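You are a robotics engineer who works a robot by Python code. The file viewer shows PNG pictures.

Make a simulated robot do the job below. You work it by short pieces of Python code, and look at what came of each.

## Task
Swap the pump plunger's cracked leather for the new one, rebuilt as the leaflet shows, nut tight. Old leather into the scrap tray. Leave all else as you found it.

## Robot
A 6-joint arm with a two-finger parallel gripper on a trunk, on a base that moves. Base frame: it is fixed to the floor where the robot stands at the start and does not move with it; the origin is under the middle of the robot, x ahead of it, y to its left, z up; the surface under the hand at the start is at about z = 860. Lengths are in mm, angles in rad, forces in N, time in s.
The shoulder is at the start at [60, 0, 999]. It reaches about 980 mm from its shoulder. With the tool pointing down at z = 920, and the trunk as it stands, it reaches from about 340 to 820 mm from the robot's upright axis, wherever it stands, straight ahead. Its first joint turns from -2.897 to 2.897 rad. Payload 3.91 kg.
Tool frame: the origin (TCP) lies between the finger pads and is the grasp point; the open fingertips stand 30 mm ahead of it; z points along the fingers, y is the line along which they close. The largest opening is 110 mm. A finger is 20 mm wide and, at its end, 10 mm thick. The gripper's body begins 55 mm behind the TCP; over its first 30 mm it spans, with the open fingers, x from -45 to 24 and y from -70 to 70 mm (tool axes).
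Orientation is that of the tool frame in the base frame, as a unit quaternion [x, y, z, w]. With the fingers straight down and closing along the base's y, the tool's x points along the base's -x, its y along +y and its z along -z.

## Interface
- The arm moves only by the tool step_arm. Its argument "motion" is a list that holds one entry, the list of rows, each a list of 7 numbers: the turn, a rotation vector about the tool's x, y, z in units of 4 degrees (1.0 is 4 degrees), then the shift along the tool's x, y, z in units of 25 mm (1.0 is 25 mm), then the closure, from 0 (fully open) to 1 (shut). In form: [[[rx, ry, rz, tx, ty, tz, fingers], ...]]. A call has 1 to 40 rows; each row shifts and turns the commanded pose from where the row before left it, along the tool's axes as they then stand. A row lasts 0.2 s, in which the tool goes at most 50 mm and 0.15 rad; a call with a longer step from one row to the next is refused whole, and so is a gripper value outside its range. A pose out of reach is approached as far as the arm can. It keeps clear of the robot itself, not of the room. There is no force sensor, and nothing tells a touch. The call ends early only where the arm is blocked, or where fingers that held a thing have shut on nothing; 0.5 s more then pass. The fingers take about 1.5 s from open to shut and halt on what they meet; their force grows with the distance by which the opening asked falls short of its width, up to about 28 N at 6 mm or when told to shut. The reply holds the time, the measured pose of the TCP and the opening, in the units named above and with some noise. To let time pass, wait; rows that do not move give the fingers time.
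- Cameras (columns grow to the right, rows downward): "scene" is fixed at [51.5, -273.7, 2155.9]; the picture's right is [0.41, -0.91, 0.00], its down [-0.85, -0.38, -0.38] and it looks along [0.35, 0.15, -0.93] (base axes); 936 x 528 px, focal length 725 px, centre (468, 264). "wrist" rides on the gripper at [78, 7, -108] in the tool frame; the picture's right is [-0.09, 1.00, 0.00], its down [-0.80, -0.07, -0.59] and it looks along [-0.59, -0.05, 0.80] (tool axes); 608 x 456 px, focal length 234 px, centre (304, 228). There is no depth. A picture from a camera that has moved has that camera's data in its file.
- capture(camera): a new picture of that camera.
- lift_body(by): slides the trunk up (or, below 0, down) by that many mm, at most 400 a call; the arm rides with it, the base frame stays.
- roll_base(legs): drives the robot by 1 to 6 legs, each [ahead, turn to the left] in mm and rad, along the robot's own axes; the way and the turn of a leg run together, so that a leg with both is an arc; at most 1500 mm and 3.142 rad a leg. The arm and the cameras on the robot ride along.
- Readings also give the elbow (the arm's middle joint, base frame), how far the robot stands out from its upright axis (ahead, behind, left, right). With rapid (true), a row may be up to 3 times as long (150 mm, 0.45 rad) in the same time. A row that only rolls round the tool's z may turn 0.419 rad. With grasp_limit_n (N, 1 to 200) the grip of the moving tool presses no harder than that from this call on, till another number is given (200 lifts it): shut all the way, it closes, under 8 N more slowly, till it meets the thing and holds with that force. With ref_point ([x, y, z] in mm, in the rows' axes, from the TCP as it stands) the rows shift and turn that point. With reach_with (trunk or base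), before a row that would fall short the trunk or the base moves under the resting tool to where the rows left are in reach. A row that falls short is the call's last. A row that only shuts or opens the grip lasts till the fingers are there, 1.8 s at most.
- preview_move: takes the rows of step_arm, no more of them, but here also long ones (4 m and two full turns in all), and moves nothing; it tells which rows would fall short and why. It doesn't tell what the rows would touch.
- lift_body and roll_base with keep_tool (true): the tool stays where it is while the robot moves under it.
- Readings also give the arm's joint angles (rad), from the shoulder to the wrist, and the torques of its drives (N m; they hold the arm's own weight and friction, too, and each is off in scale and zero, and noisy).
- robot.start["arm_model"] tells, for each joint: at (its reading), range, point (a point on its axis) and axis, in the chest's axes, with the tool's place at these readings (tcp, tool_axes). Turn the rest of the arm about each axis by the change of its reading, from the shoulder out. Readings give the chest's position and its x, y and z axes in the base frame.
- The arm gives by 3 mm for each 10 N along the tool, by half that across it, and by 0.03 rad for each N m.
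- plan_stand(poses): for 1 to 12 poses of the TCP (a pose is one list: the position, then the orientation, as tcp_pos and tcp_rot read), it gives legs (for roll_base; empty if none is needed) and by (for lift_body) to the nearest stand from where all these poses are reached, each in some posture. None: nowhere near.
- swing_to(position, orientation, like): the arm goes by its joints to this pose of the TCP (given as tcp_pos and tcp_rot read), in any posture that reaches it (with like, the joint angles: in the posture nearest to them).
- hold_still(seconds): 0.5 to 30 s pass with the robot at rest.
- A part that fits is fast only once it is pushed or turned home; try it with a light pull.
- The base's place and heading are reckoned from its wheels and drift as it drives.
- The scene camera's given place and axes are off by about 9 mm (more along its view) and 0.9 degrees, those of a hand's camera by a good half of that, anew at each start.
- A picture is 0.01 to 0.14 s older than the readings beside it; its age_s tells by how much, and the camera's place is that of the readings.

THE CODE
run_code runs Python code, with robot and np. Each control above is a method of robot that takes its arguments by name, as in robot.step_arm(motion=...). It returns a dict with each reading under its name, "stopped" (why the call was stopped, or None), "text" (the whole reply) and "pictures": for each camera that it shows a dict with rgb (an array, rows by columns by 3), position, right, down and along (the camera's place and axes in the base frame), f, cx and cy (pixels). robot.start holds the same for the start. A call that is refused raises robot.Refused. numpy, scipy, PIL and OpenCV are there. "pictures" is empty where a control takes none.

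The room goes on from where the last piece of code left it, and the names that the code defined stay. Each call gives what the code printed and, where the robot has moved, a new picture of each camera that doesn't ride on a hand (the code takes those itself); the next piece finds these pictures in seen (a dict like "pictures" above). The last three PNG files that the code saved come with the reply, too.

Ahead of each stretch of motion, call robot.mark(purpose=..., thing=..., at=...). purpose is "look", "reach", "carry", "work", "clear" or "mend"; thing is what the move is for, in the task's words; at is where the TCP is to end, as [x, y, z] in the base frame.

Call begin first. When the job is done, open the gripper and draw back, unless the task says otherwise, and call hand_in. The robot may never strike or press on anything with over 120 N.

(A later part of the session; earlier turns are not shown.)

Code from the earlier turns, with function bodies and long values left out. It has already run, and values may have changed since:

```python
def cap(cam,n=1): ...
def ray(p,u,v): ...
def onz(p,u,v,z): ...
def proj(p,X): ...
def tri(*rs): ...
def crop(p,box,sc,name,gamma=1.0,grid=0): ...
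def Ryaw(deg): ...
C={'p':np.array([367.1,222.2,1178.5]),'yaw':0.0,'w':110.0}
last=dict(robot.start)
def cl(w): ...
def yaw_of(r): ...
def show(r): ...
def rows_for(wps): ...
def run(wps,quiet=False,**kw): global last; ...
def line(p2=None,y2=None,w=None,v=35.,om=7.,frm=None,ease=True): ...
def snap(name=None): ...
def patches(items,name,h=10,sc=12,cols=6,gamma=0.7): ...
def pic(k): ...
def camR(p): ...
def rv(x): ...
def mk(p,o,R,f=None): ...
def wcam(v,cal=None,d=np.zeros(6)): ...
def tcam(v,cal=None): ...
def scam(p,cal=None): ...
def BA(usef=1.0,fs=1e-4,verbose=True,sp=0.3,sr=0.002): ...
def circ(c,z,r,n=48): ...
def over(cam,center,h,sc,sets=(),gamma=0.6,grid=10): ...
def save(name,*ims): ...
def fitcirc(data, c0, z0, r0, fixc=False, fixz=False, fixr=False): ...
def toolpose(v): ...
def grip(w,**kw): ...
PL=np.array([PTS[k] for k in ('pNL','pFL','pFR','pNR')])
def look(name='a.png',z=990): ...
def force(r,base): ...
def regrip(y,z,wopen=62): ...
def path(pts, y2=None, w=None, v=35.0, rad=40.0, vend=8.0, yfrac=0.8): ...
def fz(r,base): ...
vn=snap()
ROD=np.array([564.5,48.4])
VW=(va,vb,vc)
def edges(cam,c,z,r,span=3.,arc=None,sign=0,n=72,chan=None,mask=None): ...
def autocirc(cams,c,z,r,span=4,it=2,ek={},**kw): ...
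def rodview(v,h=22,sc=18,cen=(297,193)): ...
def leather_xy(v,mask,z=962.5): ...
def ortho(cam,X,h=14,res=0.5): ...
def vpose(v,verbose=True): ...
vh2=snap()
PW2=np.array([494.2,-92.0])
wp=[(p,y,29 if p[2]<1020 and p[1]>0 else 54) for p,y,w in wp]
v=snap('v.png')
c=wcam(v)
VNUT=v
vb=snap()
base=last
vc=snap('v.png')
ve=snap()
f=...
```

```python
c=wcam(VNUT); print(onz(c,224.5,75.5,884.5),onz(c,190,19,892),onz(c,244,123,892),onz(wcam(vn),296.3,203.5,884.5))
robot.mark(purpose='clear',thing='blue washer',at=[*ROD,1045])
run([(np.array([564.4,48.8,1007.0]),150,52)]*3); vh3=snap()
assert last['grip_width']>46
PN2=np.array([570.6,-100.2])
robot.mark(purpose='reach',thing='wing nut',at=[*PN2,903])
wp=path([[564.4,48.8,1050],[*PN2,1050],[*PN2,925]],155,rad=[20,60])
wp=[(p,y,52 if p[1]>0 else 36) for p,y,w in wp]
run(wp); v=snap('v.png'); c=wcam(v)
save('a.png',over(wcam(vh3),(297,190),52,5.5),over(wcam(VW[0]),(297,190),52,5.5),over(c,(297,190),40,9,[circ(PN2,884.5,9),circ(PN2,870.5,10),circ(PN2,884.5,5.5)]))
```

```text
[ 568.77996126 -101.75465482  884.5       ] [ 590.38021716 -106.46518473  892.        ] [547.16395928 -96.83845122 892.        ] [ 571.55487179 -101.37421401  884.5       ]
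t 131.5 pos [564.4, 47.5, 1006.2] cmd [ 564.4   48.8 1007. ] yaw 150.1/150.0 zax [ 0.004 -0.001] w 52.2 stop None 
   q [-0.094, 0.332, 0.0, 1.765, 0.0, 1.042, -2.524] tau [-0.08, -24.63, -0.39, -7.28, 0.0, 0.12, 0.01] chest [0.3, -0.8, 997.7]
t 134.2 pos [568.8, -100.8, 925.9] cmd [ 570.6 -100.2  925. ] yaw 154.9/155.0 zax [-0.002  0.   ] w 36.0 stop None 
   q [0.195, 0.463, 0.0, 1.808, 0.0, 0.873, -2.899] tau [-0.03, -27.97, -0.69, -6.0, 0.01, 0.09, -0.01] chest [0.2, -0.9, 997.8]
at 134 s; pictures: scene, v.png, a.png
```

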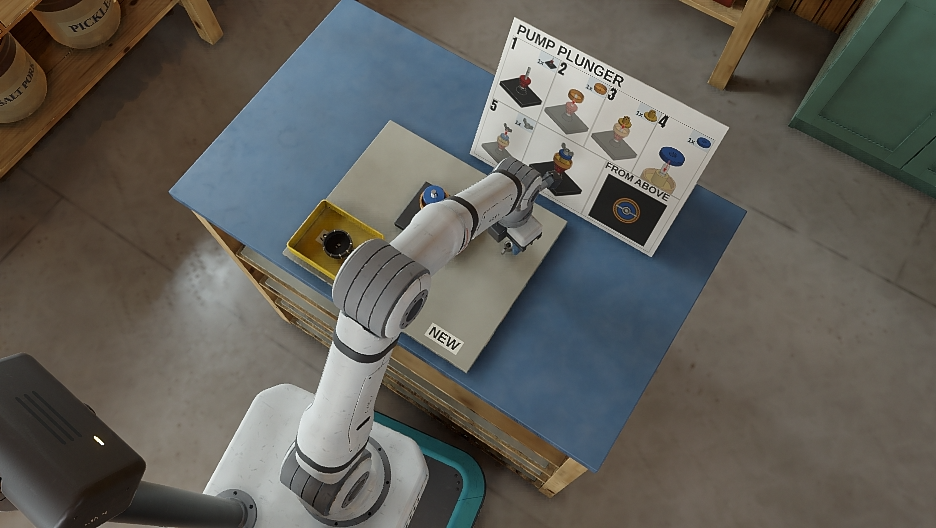

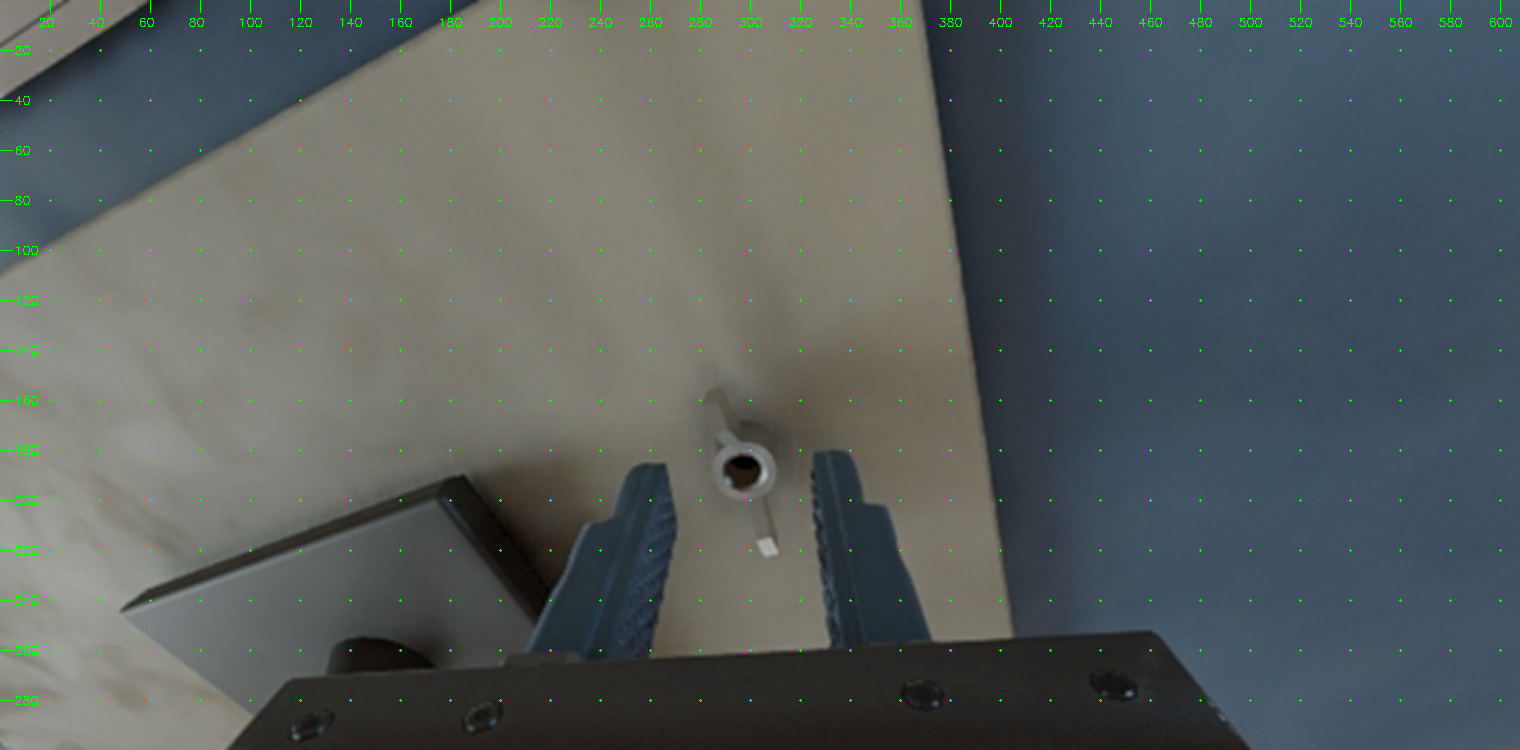

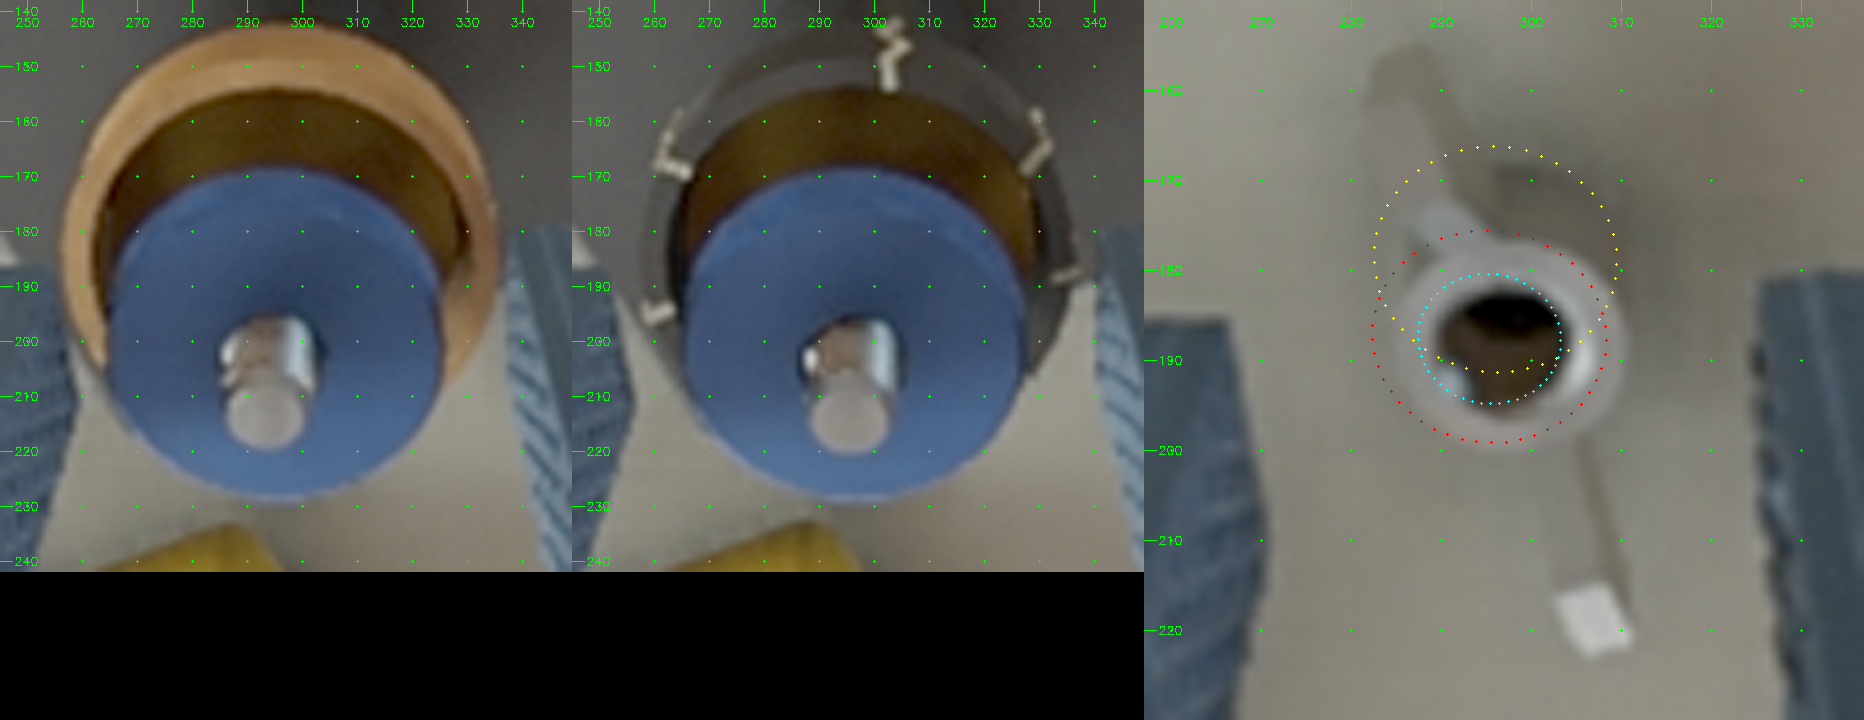

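```python
run(line([570.3,-100.5,903.3],v=10)); va=snap()
grip(0); vb=snap()
robot.mark(purpose='carry',thing='wing nut',at=[*ROD,1025])
run(path([[570.3,-100.5,1052],[564.5,49.0,1052],[564.5,49.0,1033]],155,rad=[60,15],vend=4)); base=last; vc=snap('v.png'); vpose(vc)
save('a.png',*[over(tcam(v),(297,200),44,6.5) for v in (va,vb,vc)])
```

```text
t 135.4 pos [570.1, -100.9, 903.3] cmd [ 570.3 -100.5  903.3] yaw 154.9/155.0 zax [-0.002  0.   ] w 36.0 stop None 
   q [0.195, 0.496, 0.0, 1.824, 0.0, 0.824, -2.899] tau [-0.04, -29.06, -0.41, -5.96, -0.01, 0.04, 0.03] chest [0.5, -0.9, 997.8]
t 136.1 pos [569.7, -99.8, 902.8] cmd [ 570.3 -100.5  903.3] yaw 154.9/155.0 zax [-0.002  0.   ] w 17.8 stop None 
   q [0.195, 0.496, 0.0, 1.822, 0.0, 0.826, -2.899] tau [-0.13, -28.03, -0.64, -6.33, -0.08, 0.08, 0.01] chest [0.4, -0.9, 997.8]
t 138.8 pos [563.8, 48.9, 1033.7] cmd [ 564.5   49.  1033. ] yaw 154.9/155.0 zax [-0.003  0.003] w 17.8 stop None 
   q [-0.096, 0.311, 0.0, 1.719, 0.002, 1.115, -2.609] tau [0.46, -25.58, -0.31, -7.21, 0.02, 0.05, -0.01] chest [0.3, -0.9, 997.8]
n 9 rms 0.06 d [ 0.0319 -0.1872 -0.1885 -0.001   0.0008  0.002 ] P [ 564.46   47.81 1033.63] zax [-0.0041  0.0003] rod in tool [-0.21 -0.47 38.04]
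at 139 s; pictures: scene, v.png, a.png
```

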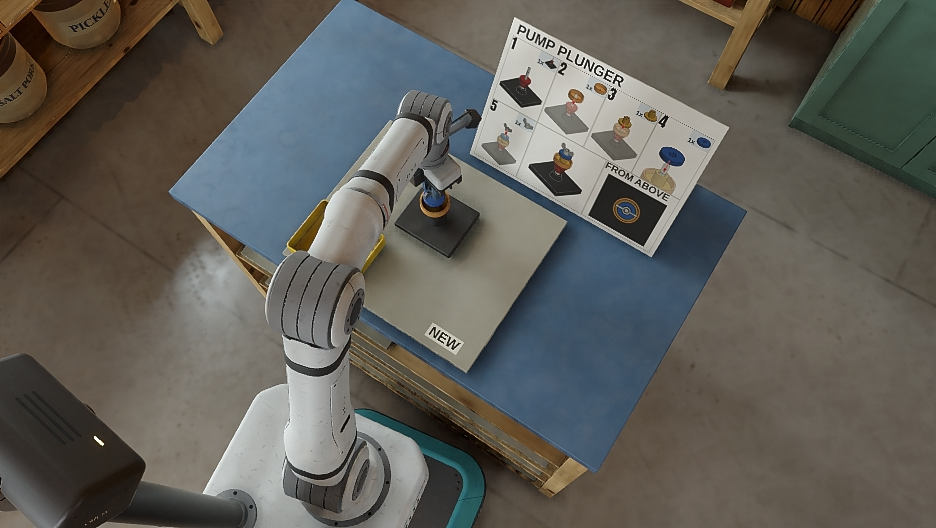

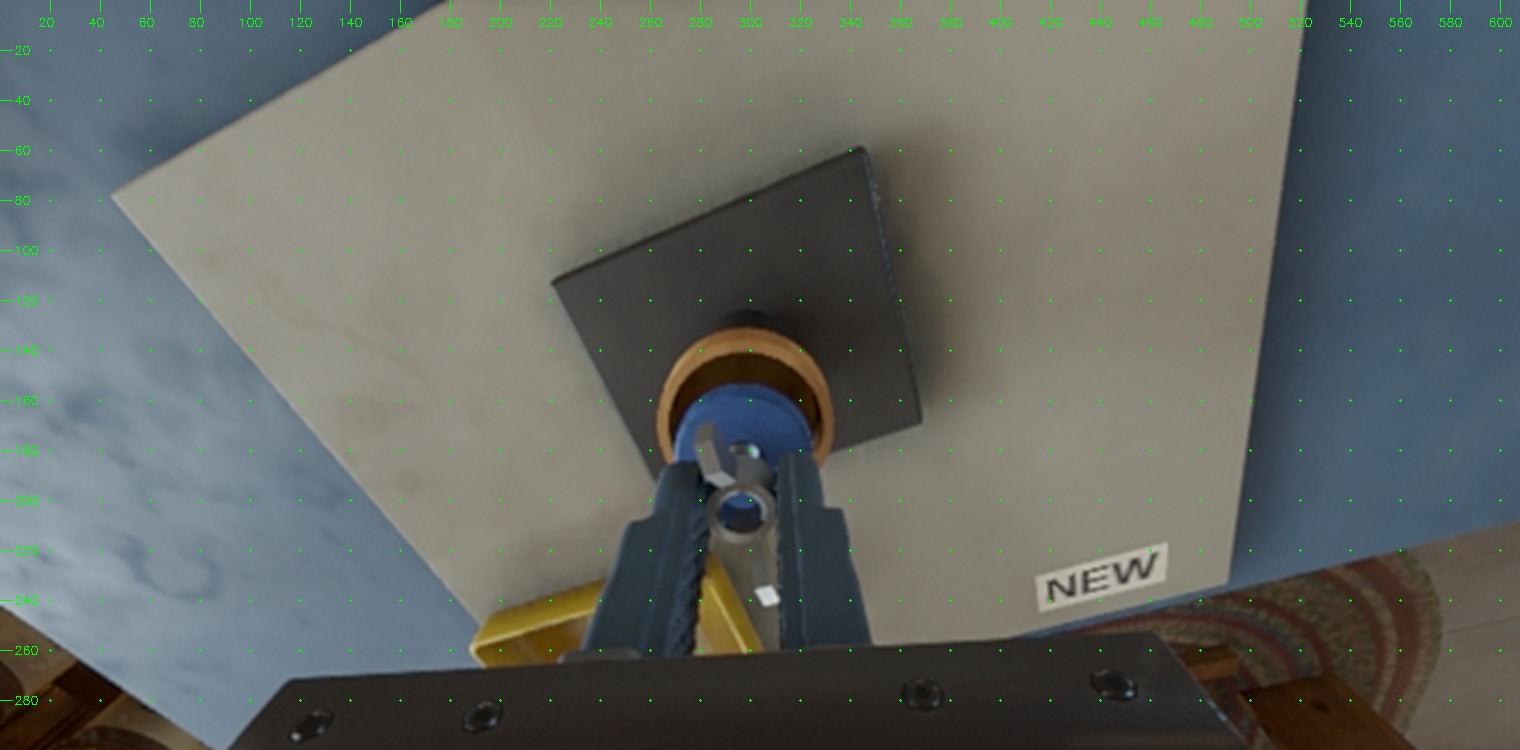

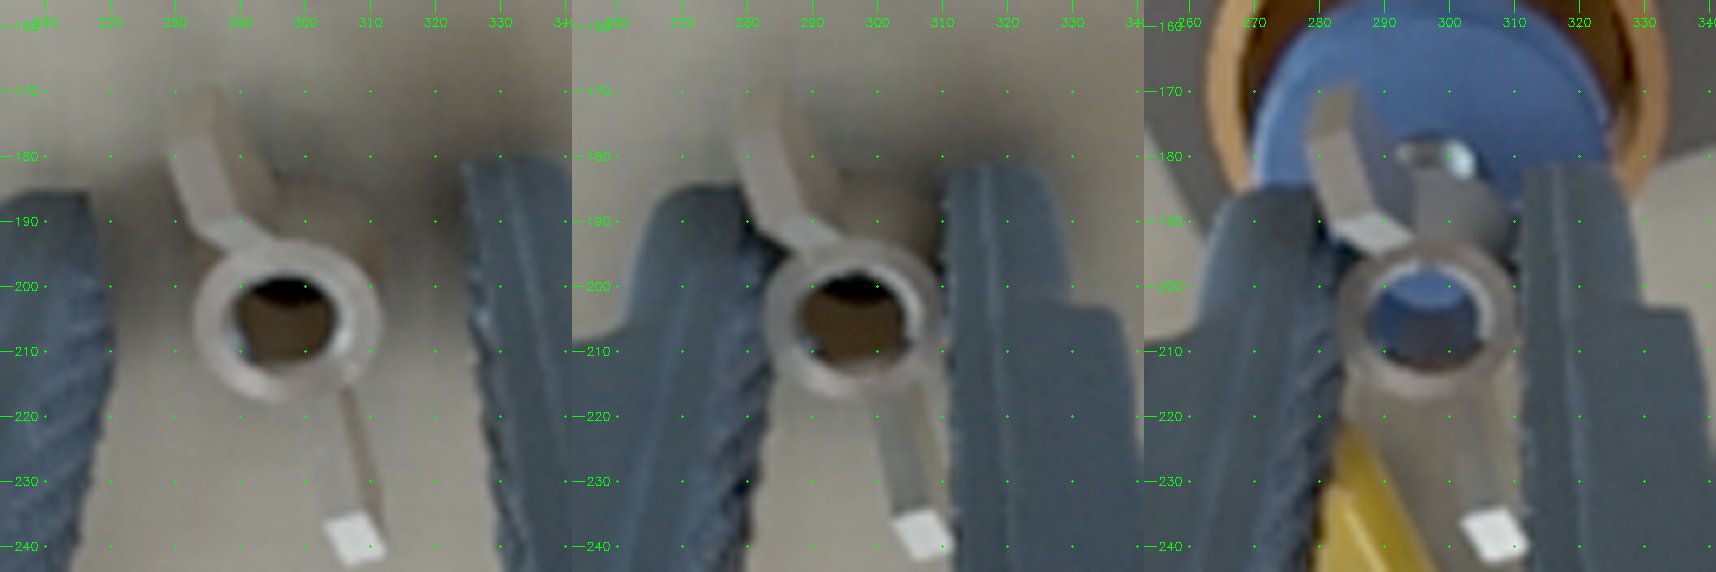

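```python
run(line([564.4,49.2,1023],v=4)); f=fz(last,base); ve=snap(); vpose(ve)
save('a.png',*[over(tcam(v),(297,200),44,8) for v in (vc,ve)])
```

```text
t 139.9 pos [565.2, 48.4, 1024.5] cmd [ 564.4   49.2 1023. ] yaw 154.9/155.0 zax [-0.002  0.   ] w 17.5 stop None 
   q [-0.096, 0.319, 0.0, 1.73, 0.002, 1.093, -2.609] tau [0.96, -23.3, -0.3, -5.0, -0.09, 0.42, -0.08] chest [0.3, -0.8, 997.9]
   press 4.6 Fr 1.6 Ft 1.0 tz -0.07
n 8 rms 0.08 d [-0.2465 -0.2827  1.2138 -0.0003  0.0008  0.0016] P [ 565.61   47.77 1025.81] zax [-0.0006  0.0004] rod in tool [-1.39  0.04 30.23]
at 140 s; pictures: scene, a.png
```

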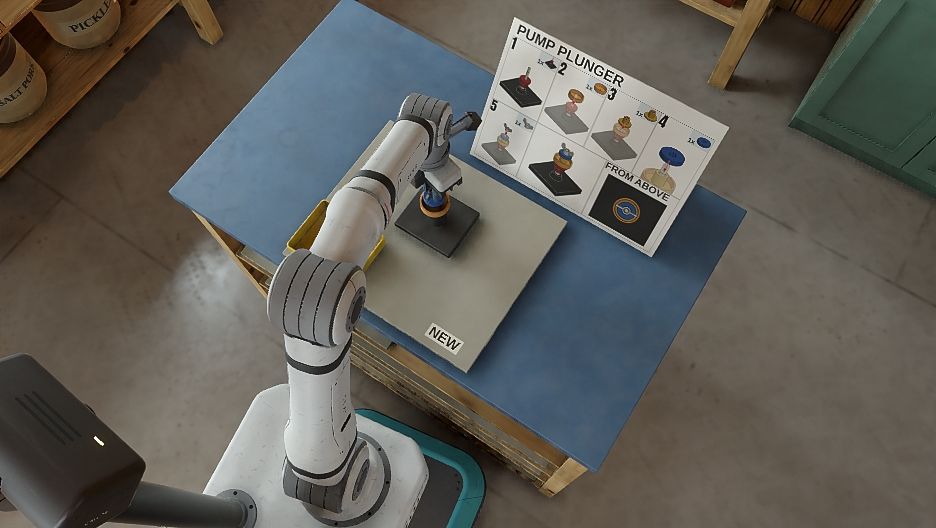

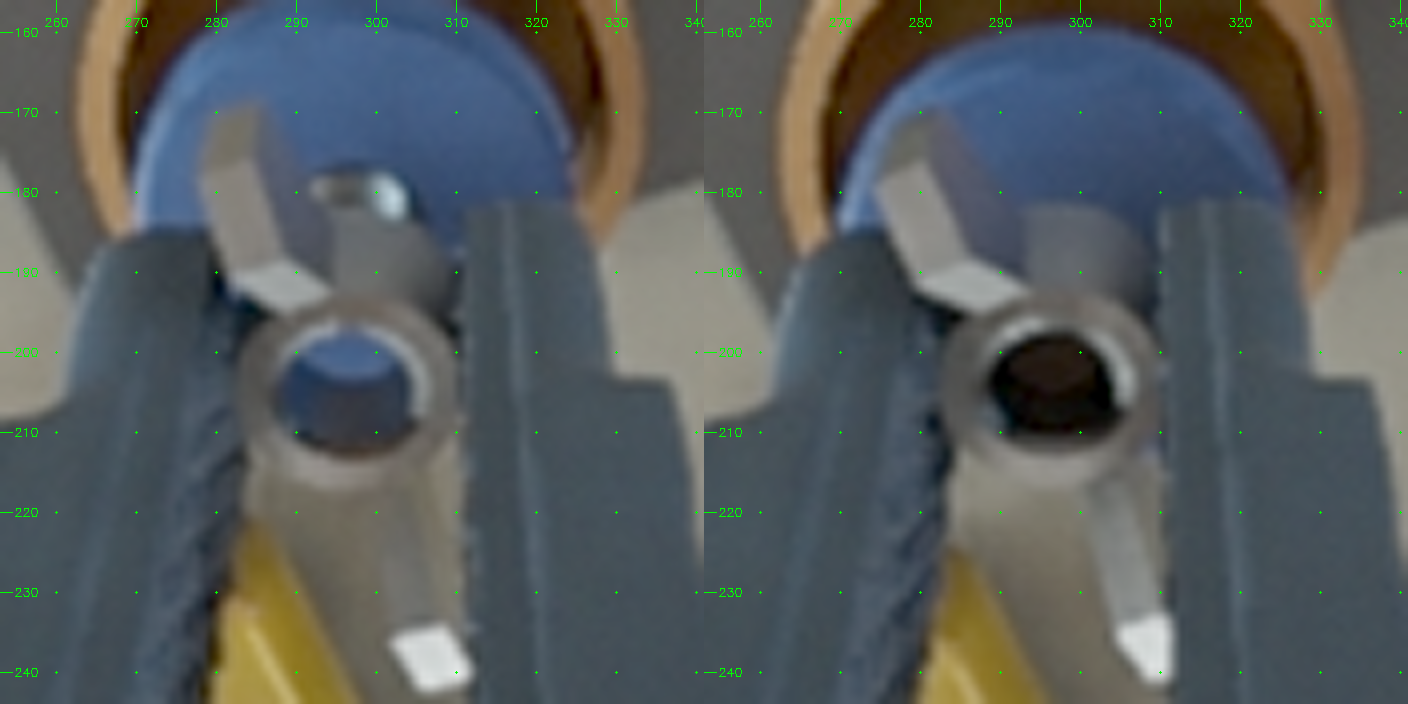

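```python
ROD=np.array([564.9,48.8])
robot.mark(purpose='work',thing='wing nut',at=[*ROD,1017])
run(line([*ROD,1021.5],-165,om=16)); fz(last,base); va=snap()
save('a.png',over(tcam(va),(297,200),44,8),over(wcam(va),(297,150),133,3,[PL],0.7,20))
```

```text
t 144.7 pos [565.1, 49.3, 1022.5] cmd [ 564.9   48.8 1021.5] yaw -164.9/-165.0 zax [ 0.006 -0.001] w 17.4 stop None 
   q [-0.096, 0.318, 0.0, 1.735, -0.002, 1.084, 2.978] tau [0.57, -21.41, -0.52, -4.26, -0.04, 0.68, 0.03] chest [0.2, -0.8, 997.8]
   press 7.2 Fr 2.4 Ft 0.2 tz 0.04
at 145 s; pictures: scene, a.png
```

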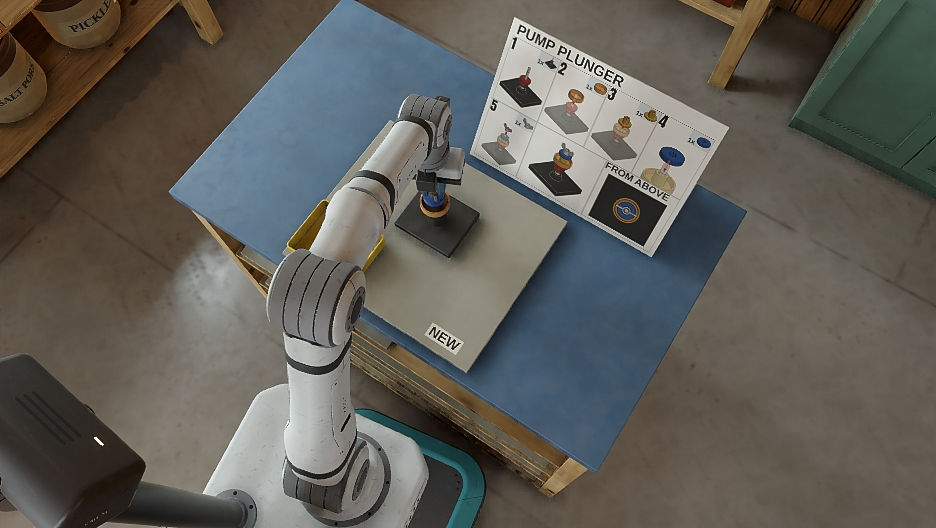

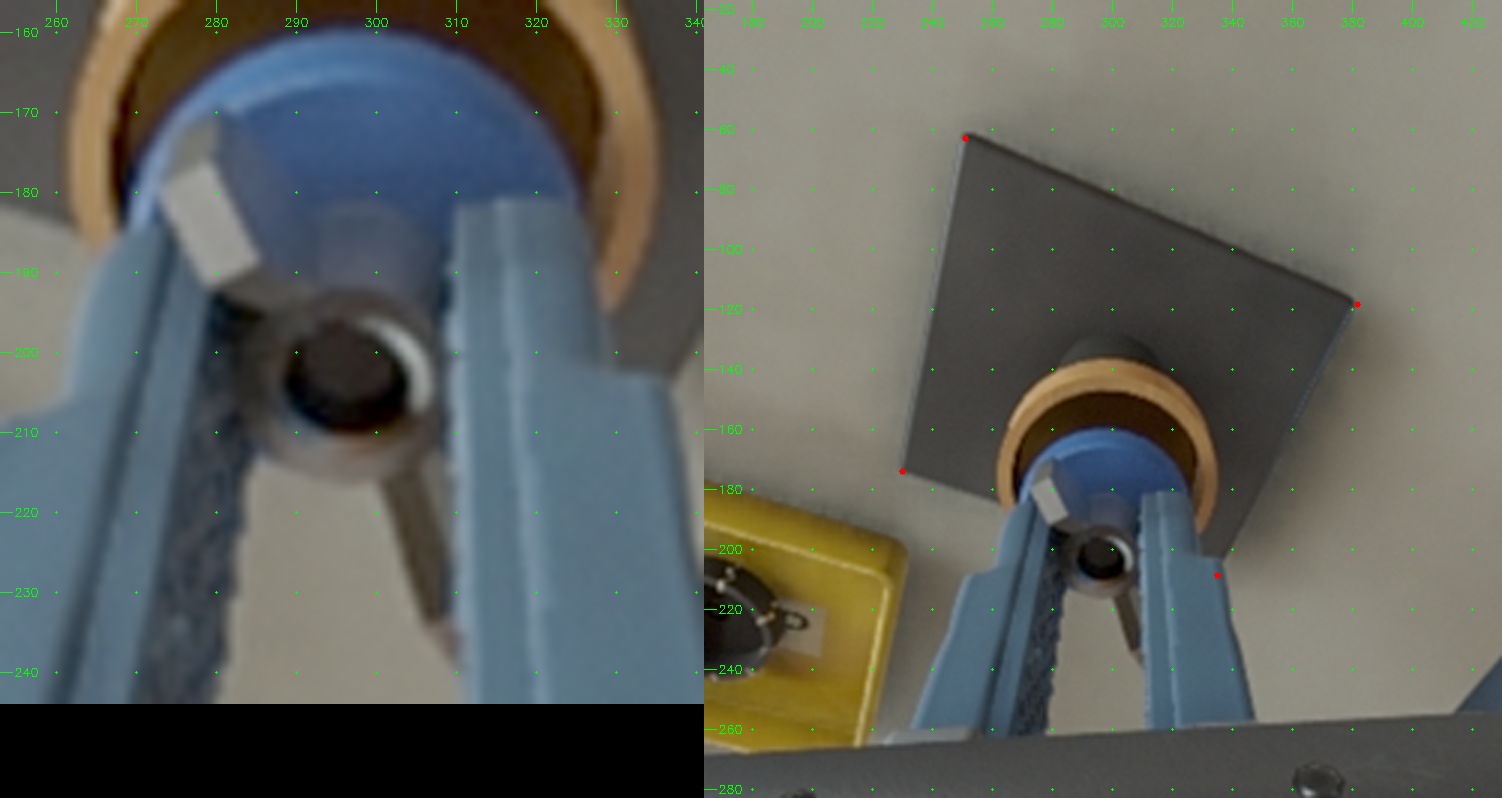

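```python
run(line([*ROD,1025.7])); f=fz(last,base); vb=snap()
def wingang(v,a,b):
    t=tcam(v); A=onz(t,*a,12);B=onz(t,*b,12); return -np.degrees(np.arctan2((A-B)[1],(A-B)[0]))
print(wingang(va,(276.5,177.5),(296.3,210)), wingang(ve,(277.8,177.5),(307.5,234)))
save('a.png',*[over(tcam(v),(297,200),44,8) for v in (va,vb)])
```

```text
t 145.1 pos [565.1, 49.3, 1022.5] cmd [ 564.9   48.8 1025.7] yaw -165.1/-165.0 zax [ 0.004 -0.001] w 17.4 stop None 
   q [-0.096, 0.316, 0.0, 1.737, -0.002, 1.086, 2.978] tau [0.4, -28.03, -0.51, -7.27, -0.17, 0.52, -0.02] chest [-0.2, -0.4, 998.3]
   press -3.8 Fr 2.3 Ft -0.1 tz -0.01
21.93019285237003 18.389911102151302
at 145 s; pictures: scene, a.png
```

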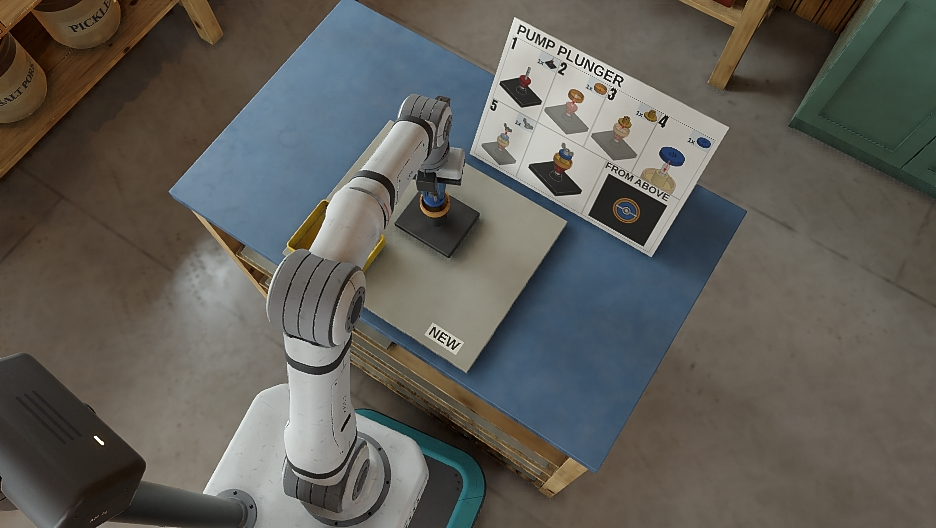

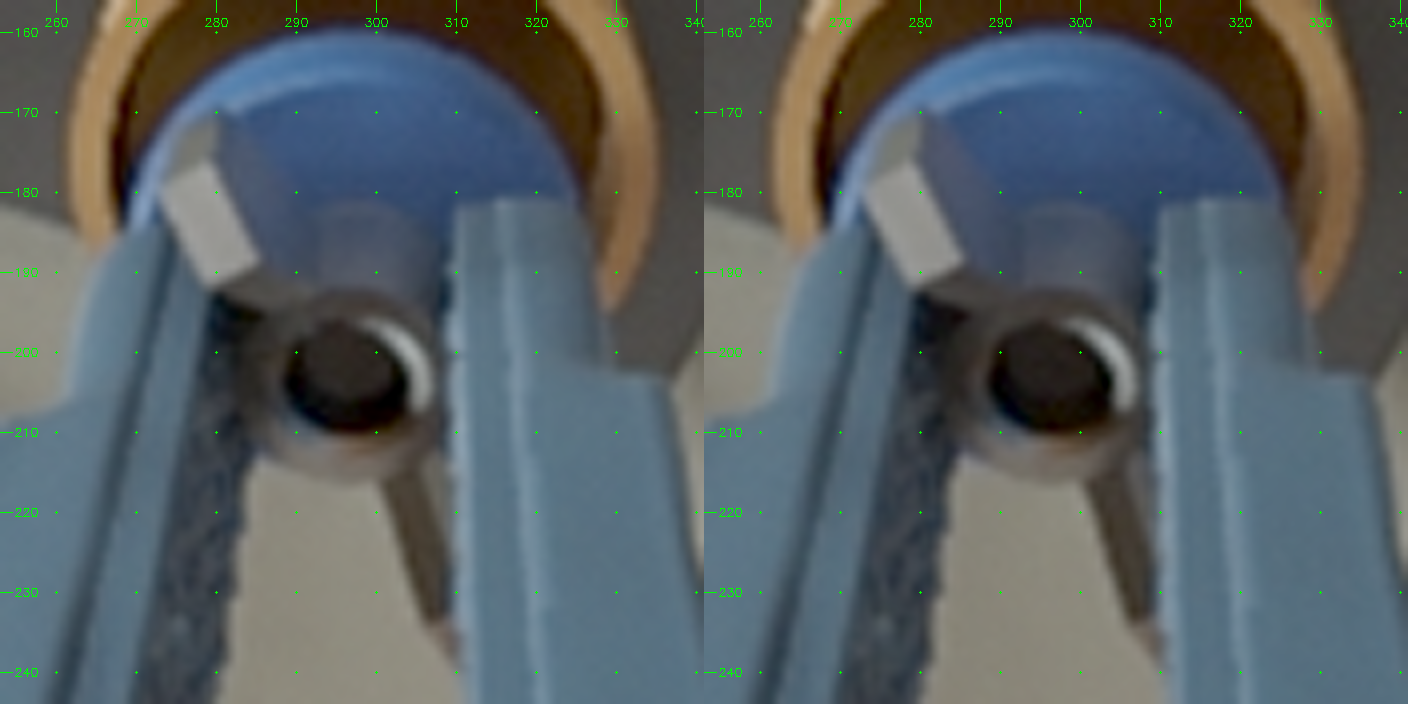

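```python
ROD=np.array([565.2,48.8])
va,base=regrip(57,1022.8); vb=snap()
run(line([*ROD,1021.4],-165,om=20)); fz(last,base); vc=snap()
save('a.png',*[over(tcam(v),(297,200),48,6) for v in (va,vb,vc)])
```

```text
t 148.7 pos [564.6, 48.4, 1022.4] cmd [ 565.2   48.8 1022.8] yaw 57.1/57.0 zax [ 0.001 -0.002] w 62.0 stop None 
   q [-0.096, 0.319, 0.0, 1.737, -0.002, 1.084, -0.899] tau [-0.29, -25.24, -0.5, -7.09, -0.08, 0.03, 0.02] chest [-0.7, -0.4, 998.5]
t 149.6 pos [564.6, 48.3, 1022.7] cmd [ 565.2   48.8 1022.8] yaw 57.1/57.0 zax [ 0.004 -0.003] w 17.4 stop None 
   q [-0.096, 0.318, 0.0, 1.737, -0.002, 1.084, -0.899] tau [0.55, -23.97, -0.63, -5.64, -0.16, 0.56, -0.01] chest [-0.6, -0.5, 998.6]
t 152.6 pos [564.8, 48.3, 1021.9] cmd [ 565.2   48.8 1021.4] yaw -164.9/-165.0 zax [0.002 0.002] w 17.4 stop None 
   q [-0.094, 0.321, 0.0, 1.737, 0.003, 1.082, 2.974] tau [0.1, -24.57, -0.52, -7.0, -0.05, 0.16, -0.01] chest [-0.7, -0.5, 998.5]
   press 0.7 Fr 0.4 Ft 0.8 tz -0.03
at 153 s; pictures: scene, a.png
```

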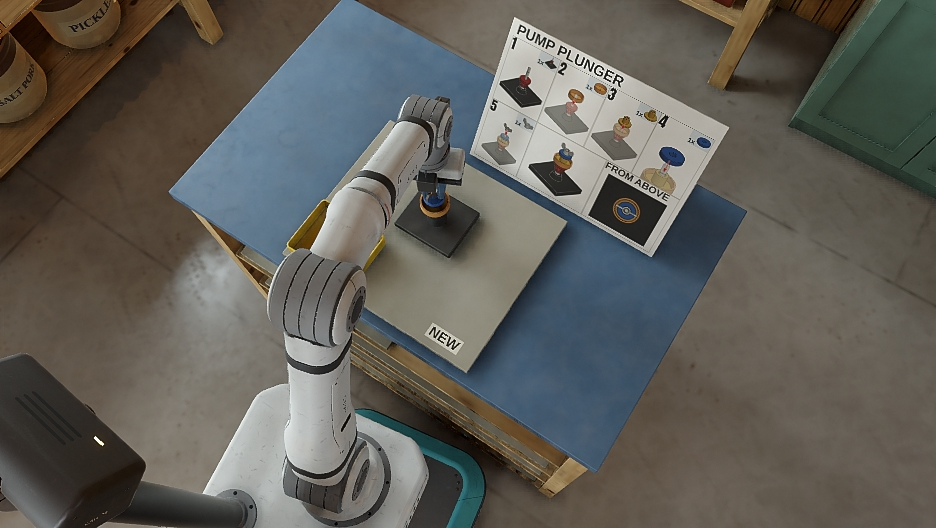

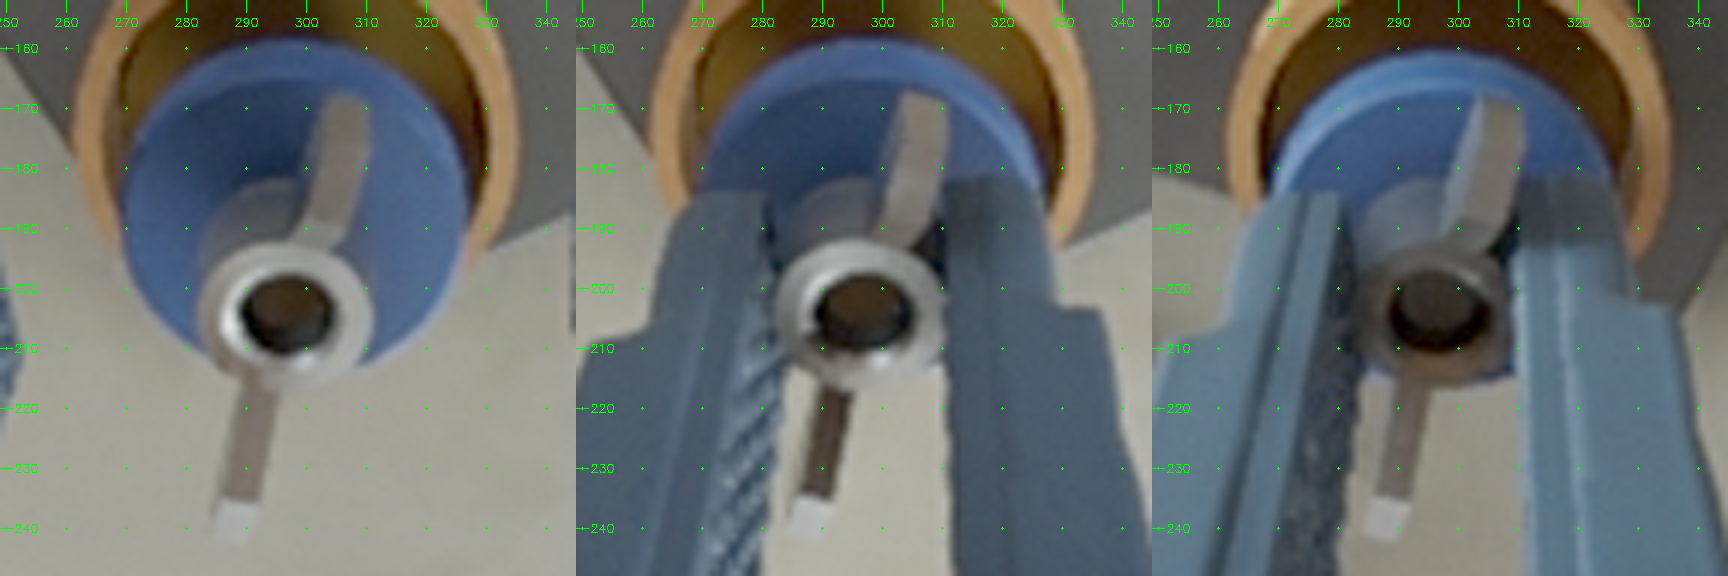

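```python
va,base=regrip(174,1021.5); vb=snap()
run(line([*ROD,1019.6],-165,om=20)); fz(last,base); vc=snap()
save('a.png',*[over(tcam(v),(297,200),48,6) for v in (va,vb,vc)])
```

```text
t 157.1 pos [565.1, 48.5, 1020.6] cmd [ 565.2   48.8 1021.5] yaw 174.0/174.0 zax [-0.004  0.   ] w 62.1 stop None 
   q [-0.094, 0.323, 0.0, 1.735, 0.002, 1.087, -2.943] tau [0.42, -24.39, -0.31, -7.38, 0.06, 0.05, 0.0] chest [-0.5, -0.5, 998.5]
t 158.3 pos [565.5, 49.0, 1020.6] cmd [ 565.2   48.8 1021.5] yaw 173.9/174.0 zax [-0.004  0.   ] w 18.4 stop None 
   q [-0.096, 0.325, 0.0, 1.733, 0.0, 1.089, -2.939] tau [-0.46, -24.3, -0.43, -6.99, 0.13, -0.19, -0.03] chest [-0.3, -0.9, 998.0]
t 162.3 pos [566.5, 48.5, 1020.5] cmd [ 565.2   48.8 1019.6] yaw -165.1/-165.0 zax [-0.004 -0.003] w 18.4 stop None 
   q [-0.096, 0.325, 0.0, 1.735, 0.0, 1.086, 2.976] tau [0.11, -24.64, -0.8, -7.28, -0.02, -0.06, -0.05] chest [-0.2, -0.8, 998.0]
   press 0.0 Fr -0.3 Ft -0.6 tz -0.05
at 162 s; pictures: scene, a.png
```

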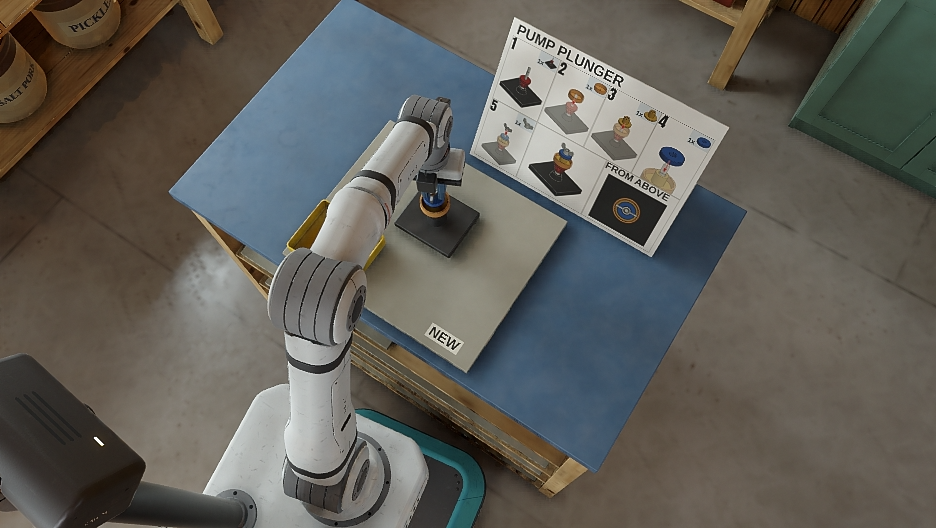

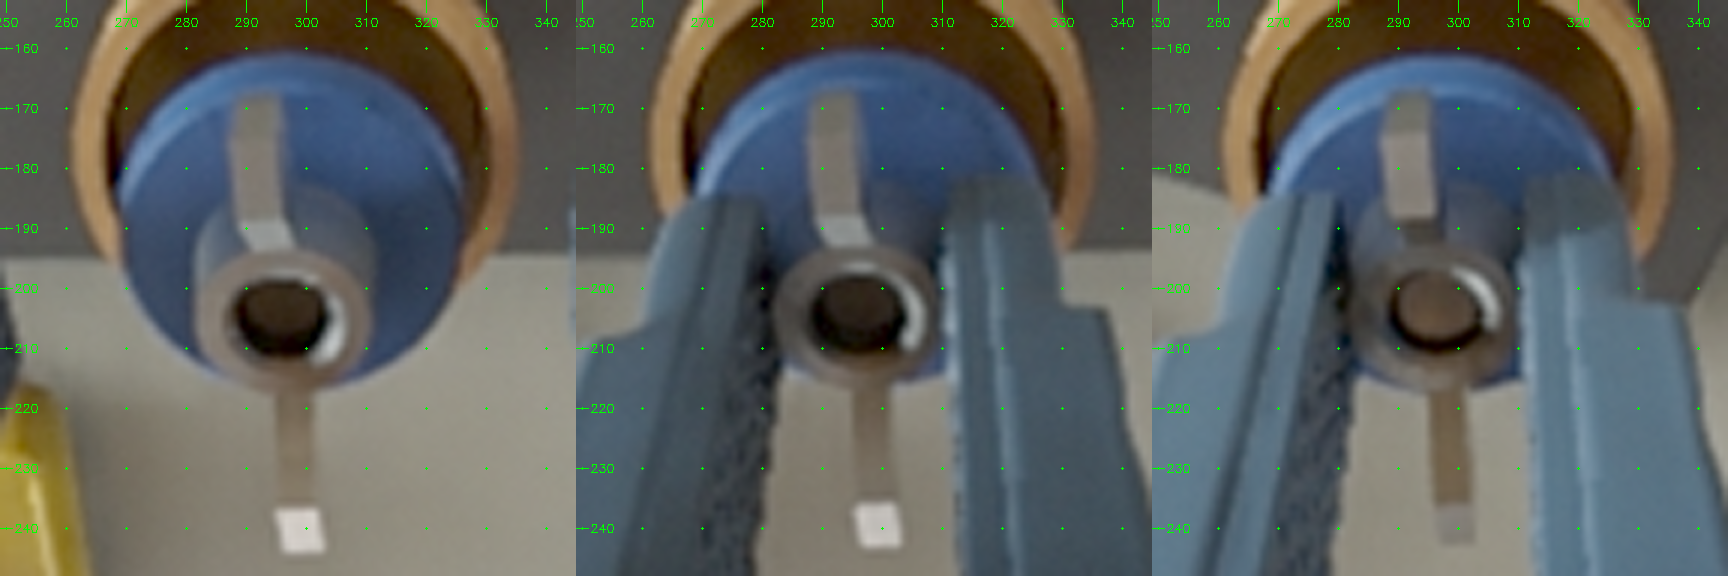

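```python
va,base=regrip(175,1019.9); vb=snap()
run(line([*ROD,1018.1],-165,om=20)); fz(last,base); vc=snap()
save('a.png',*[over(tcam(v),(297,200),48,6) for v in (va,vb,vc)])
```

```text
t 166.9 pos [566.3, 48.7, 1020.1] cmd [ 565.2   48.8 1019.9] yaw 175.4/175.0 zax [-0.002  0.   ] w 61.6 stop None 
   q [-0.096, 0.323, 0.0, 1.738, 0.0, 1.08, -2.964] tau [-0.35, -24.26, -0.46, -7.37, -0.02, 0.15, 0.0] chest [-0.2, -0.8, 998.0]
t 167.9 pos [564.4, 48.5, 1017.8] cmd [ 565.2   48.8 1019.9] yaw 175.2/175.0 zax [-0.004  0.   ] w 17.8 stop None 
   q [-0.096, 0.323, 0.0, 1.742, 0.0, 1.08, -2.962] tau [0.48, -25.1, -0.38, -7.48, -0.12, 0.08, 0.0] chest [-0.2, -0.8, 998.0]
t 171.9 pos [565.4, 49.0, 1018.7] cmd [ 565.2   48.8 1018.1] yaw -164.8/-165.0 zax [-0.004 -0.003] w 17.5 stop None 
   q [-0.096, 0.325, 0.0, 1.742, -0.003, 1.079, 2.974] tau [0.18, -24.44, -0.85, -7.18, -0.06, -0.06, 0.0] chest [-0.3, -0.8, 998.0]
   press 0.4 Fr -0.7 Ft 1.0 tz 0.00
at 172 s; pictures: scene, a.png
```

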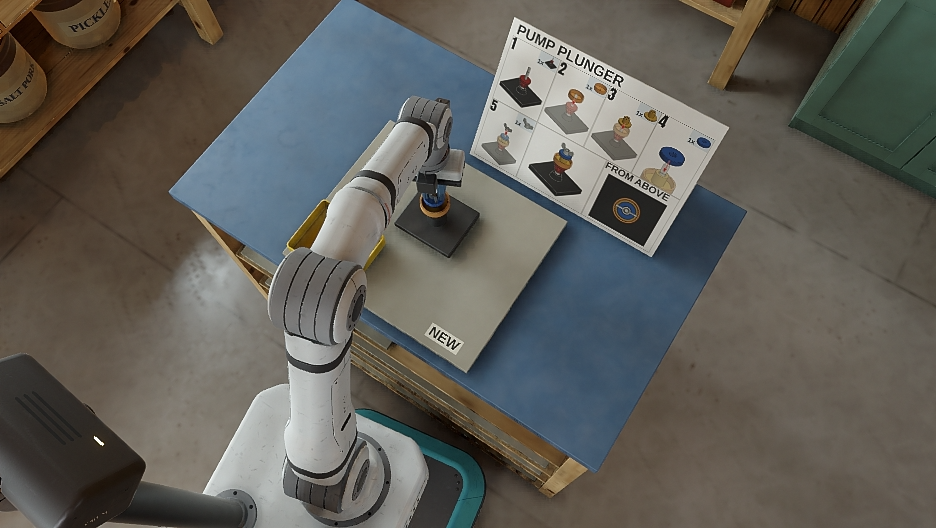

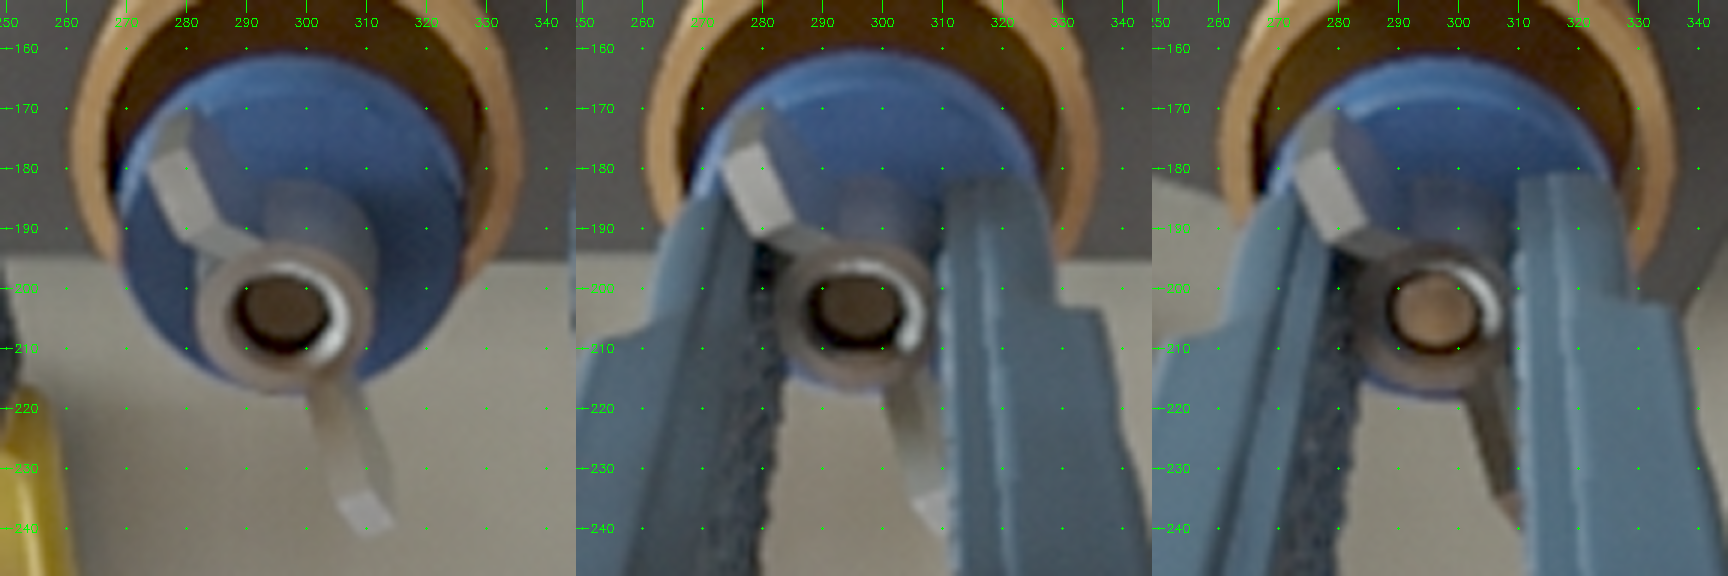

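```python
va,base=regrip(47,1018.0); vb=snap()
ims=[vb]
y=47
while y>-165:
    y2=max(-165,y-42.4)
    run(line([*ROD,C['p'][2]-(y-y2)/180],y2,om=14,ease=False)); y=y2; ims.append(snap())
    if abs(last['joint torques'][6])>0.14 or last['stopped'] or abs(yaw_of(last)-y)>1: break
save('a.png',*[over(tcam(v),(297,200),48,4 if len(ims)>3 else 6) for v in ims[-5:]])
save('b.png',over(wcam(ims[-1]),(297,150),133,3,[PL],0.7,20))
```

```text
t 175.4 pos [565.8, 49.3, 1018.7] cmd [ 565.2   48.8 1018. ] yaw 47.2/47.0 zax [-0.001  0.002] w 61.5 stop None 
   q [-0.094, 0.325, 0.0, 1.742, 0.003, 1.075, -0.731] tau [-0.21, -25.2, -0.74, -6.82, -0.06, 0.02, 0.03] chest [-0.2, -0.9, 998.0]
t 176.4 pos [565.7, 48.8, 1019.1] cmd [ 565.2   48.8 1018. ] yaw 47.2/47.0 zax [-0.001  0.002] w 18.2 stop None 
   q [-0.094, 0.325, 0.0, 1.742, 0.003, 1.075, -0.731] tau [0.24, -24.01, -0.49, -6.99, 0.0, 0.19, 0.02] chest [-0.2, -0.9, 998.0]
t 177.6 pos [565.6, 49.0, 1018.9] cmd [ 565.2   48.8 1017.8] yaw 4.5/4.6 zax [0.002 0.004] w 18.2 stop None 
   q [-0.094, 0.323, 0.0, 1.744, 0.002, 1.073, 0.016] tau [0.18, -24.33, -0.55, -6.92, -0.01, 0.05, -0.07] chest [-0.2, -0.9, 998.0]
t 178.8 pos [565.6, 49.3, 1018.7] cmd [ 565.2   48.8 1017.5] yaw -37.7/-37.8 zax [0.003 0.001] w 18.2 stop None 
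   q [-0.096, 0.323, 0.0, 1.744, 0.0, 1.072, 0.754] tau [-0.03, -22.75, -0.42, -6.31, 0.01, 0.08, 0.06] chest [-0.4, -0.9, 998.0]
t 180.0 pos [565.8, 49.5, 1018.6] cmd [ 565.2   48.8 1017.3] yaw -80.0/-80.2 zax [ 0.002 -0.001] w 18.2 stop None 
   q [-0.098, 0.323, 0.0, 1.744, -0.002, 1.072, 1.494] tau [0.5, -22.12, -0.48, -5.4, -0.04, 0.58, 0.05] chest [-0.1, -0.8, 998.0]
t 181.2 pos [565.5, 49.3, 1017.2] cmd [ 565.2   48.8 1017.1] yaw -122.3/-122.6 zax [ 0.007 -0.001] w 18.2 stop None 
   q [-0.096, 0.323, 0.0, 1.745, 0.0, 1.068, 2.232] tau [0.89, -23.51, -0.81, -5.03, -0.05, 0.49, 0.01] chest [-0.2, -0.8, 998.0]
t 182.5 pos [565.8, 49.0, 1017.0] cmd [ 565.2   48.8 1016.8] yaw -164.8/-165.0 zax [-0.002 -0.   ] w 18.2 stop None 
   q [-0.096, 0.326, 0.0, 1.742, 0.002, 1.073, 2.974] tau [0.55, -23.48, -0.9, -5.02, -0.02, 0.59, 0.04] chest [-0.1, -0.8, 998.0]
at 182 s; pictures: scene, a.png, b.png
```

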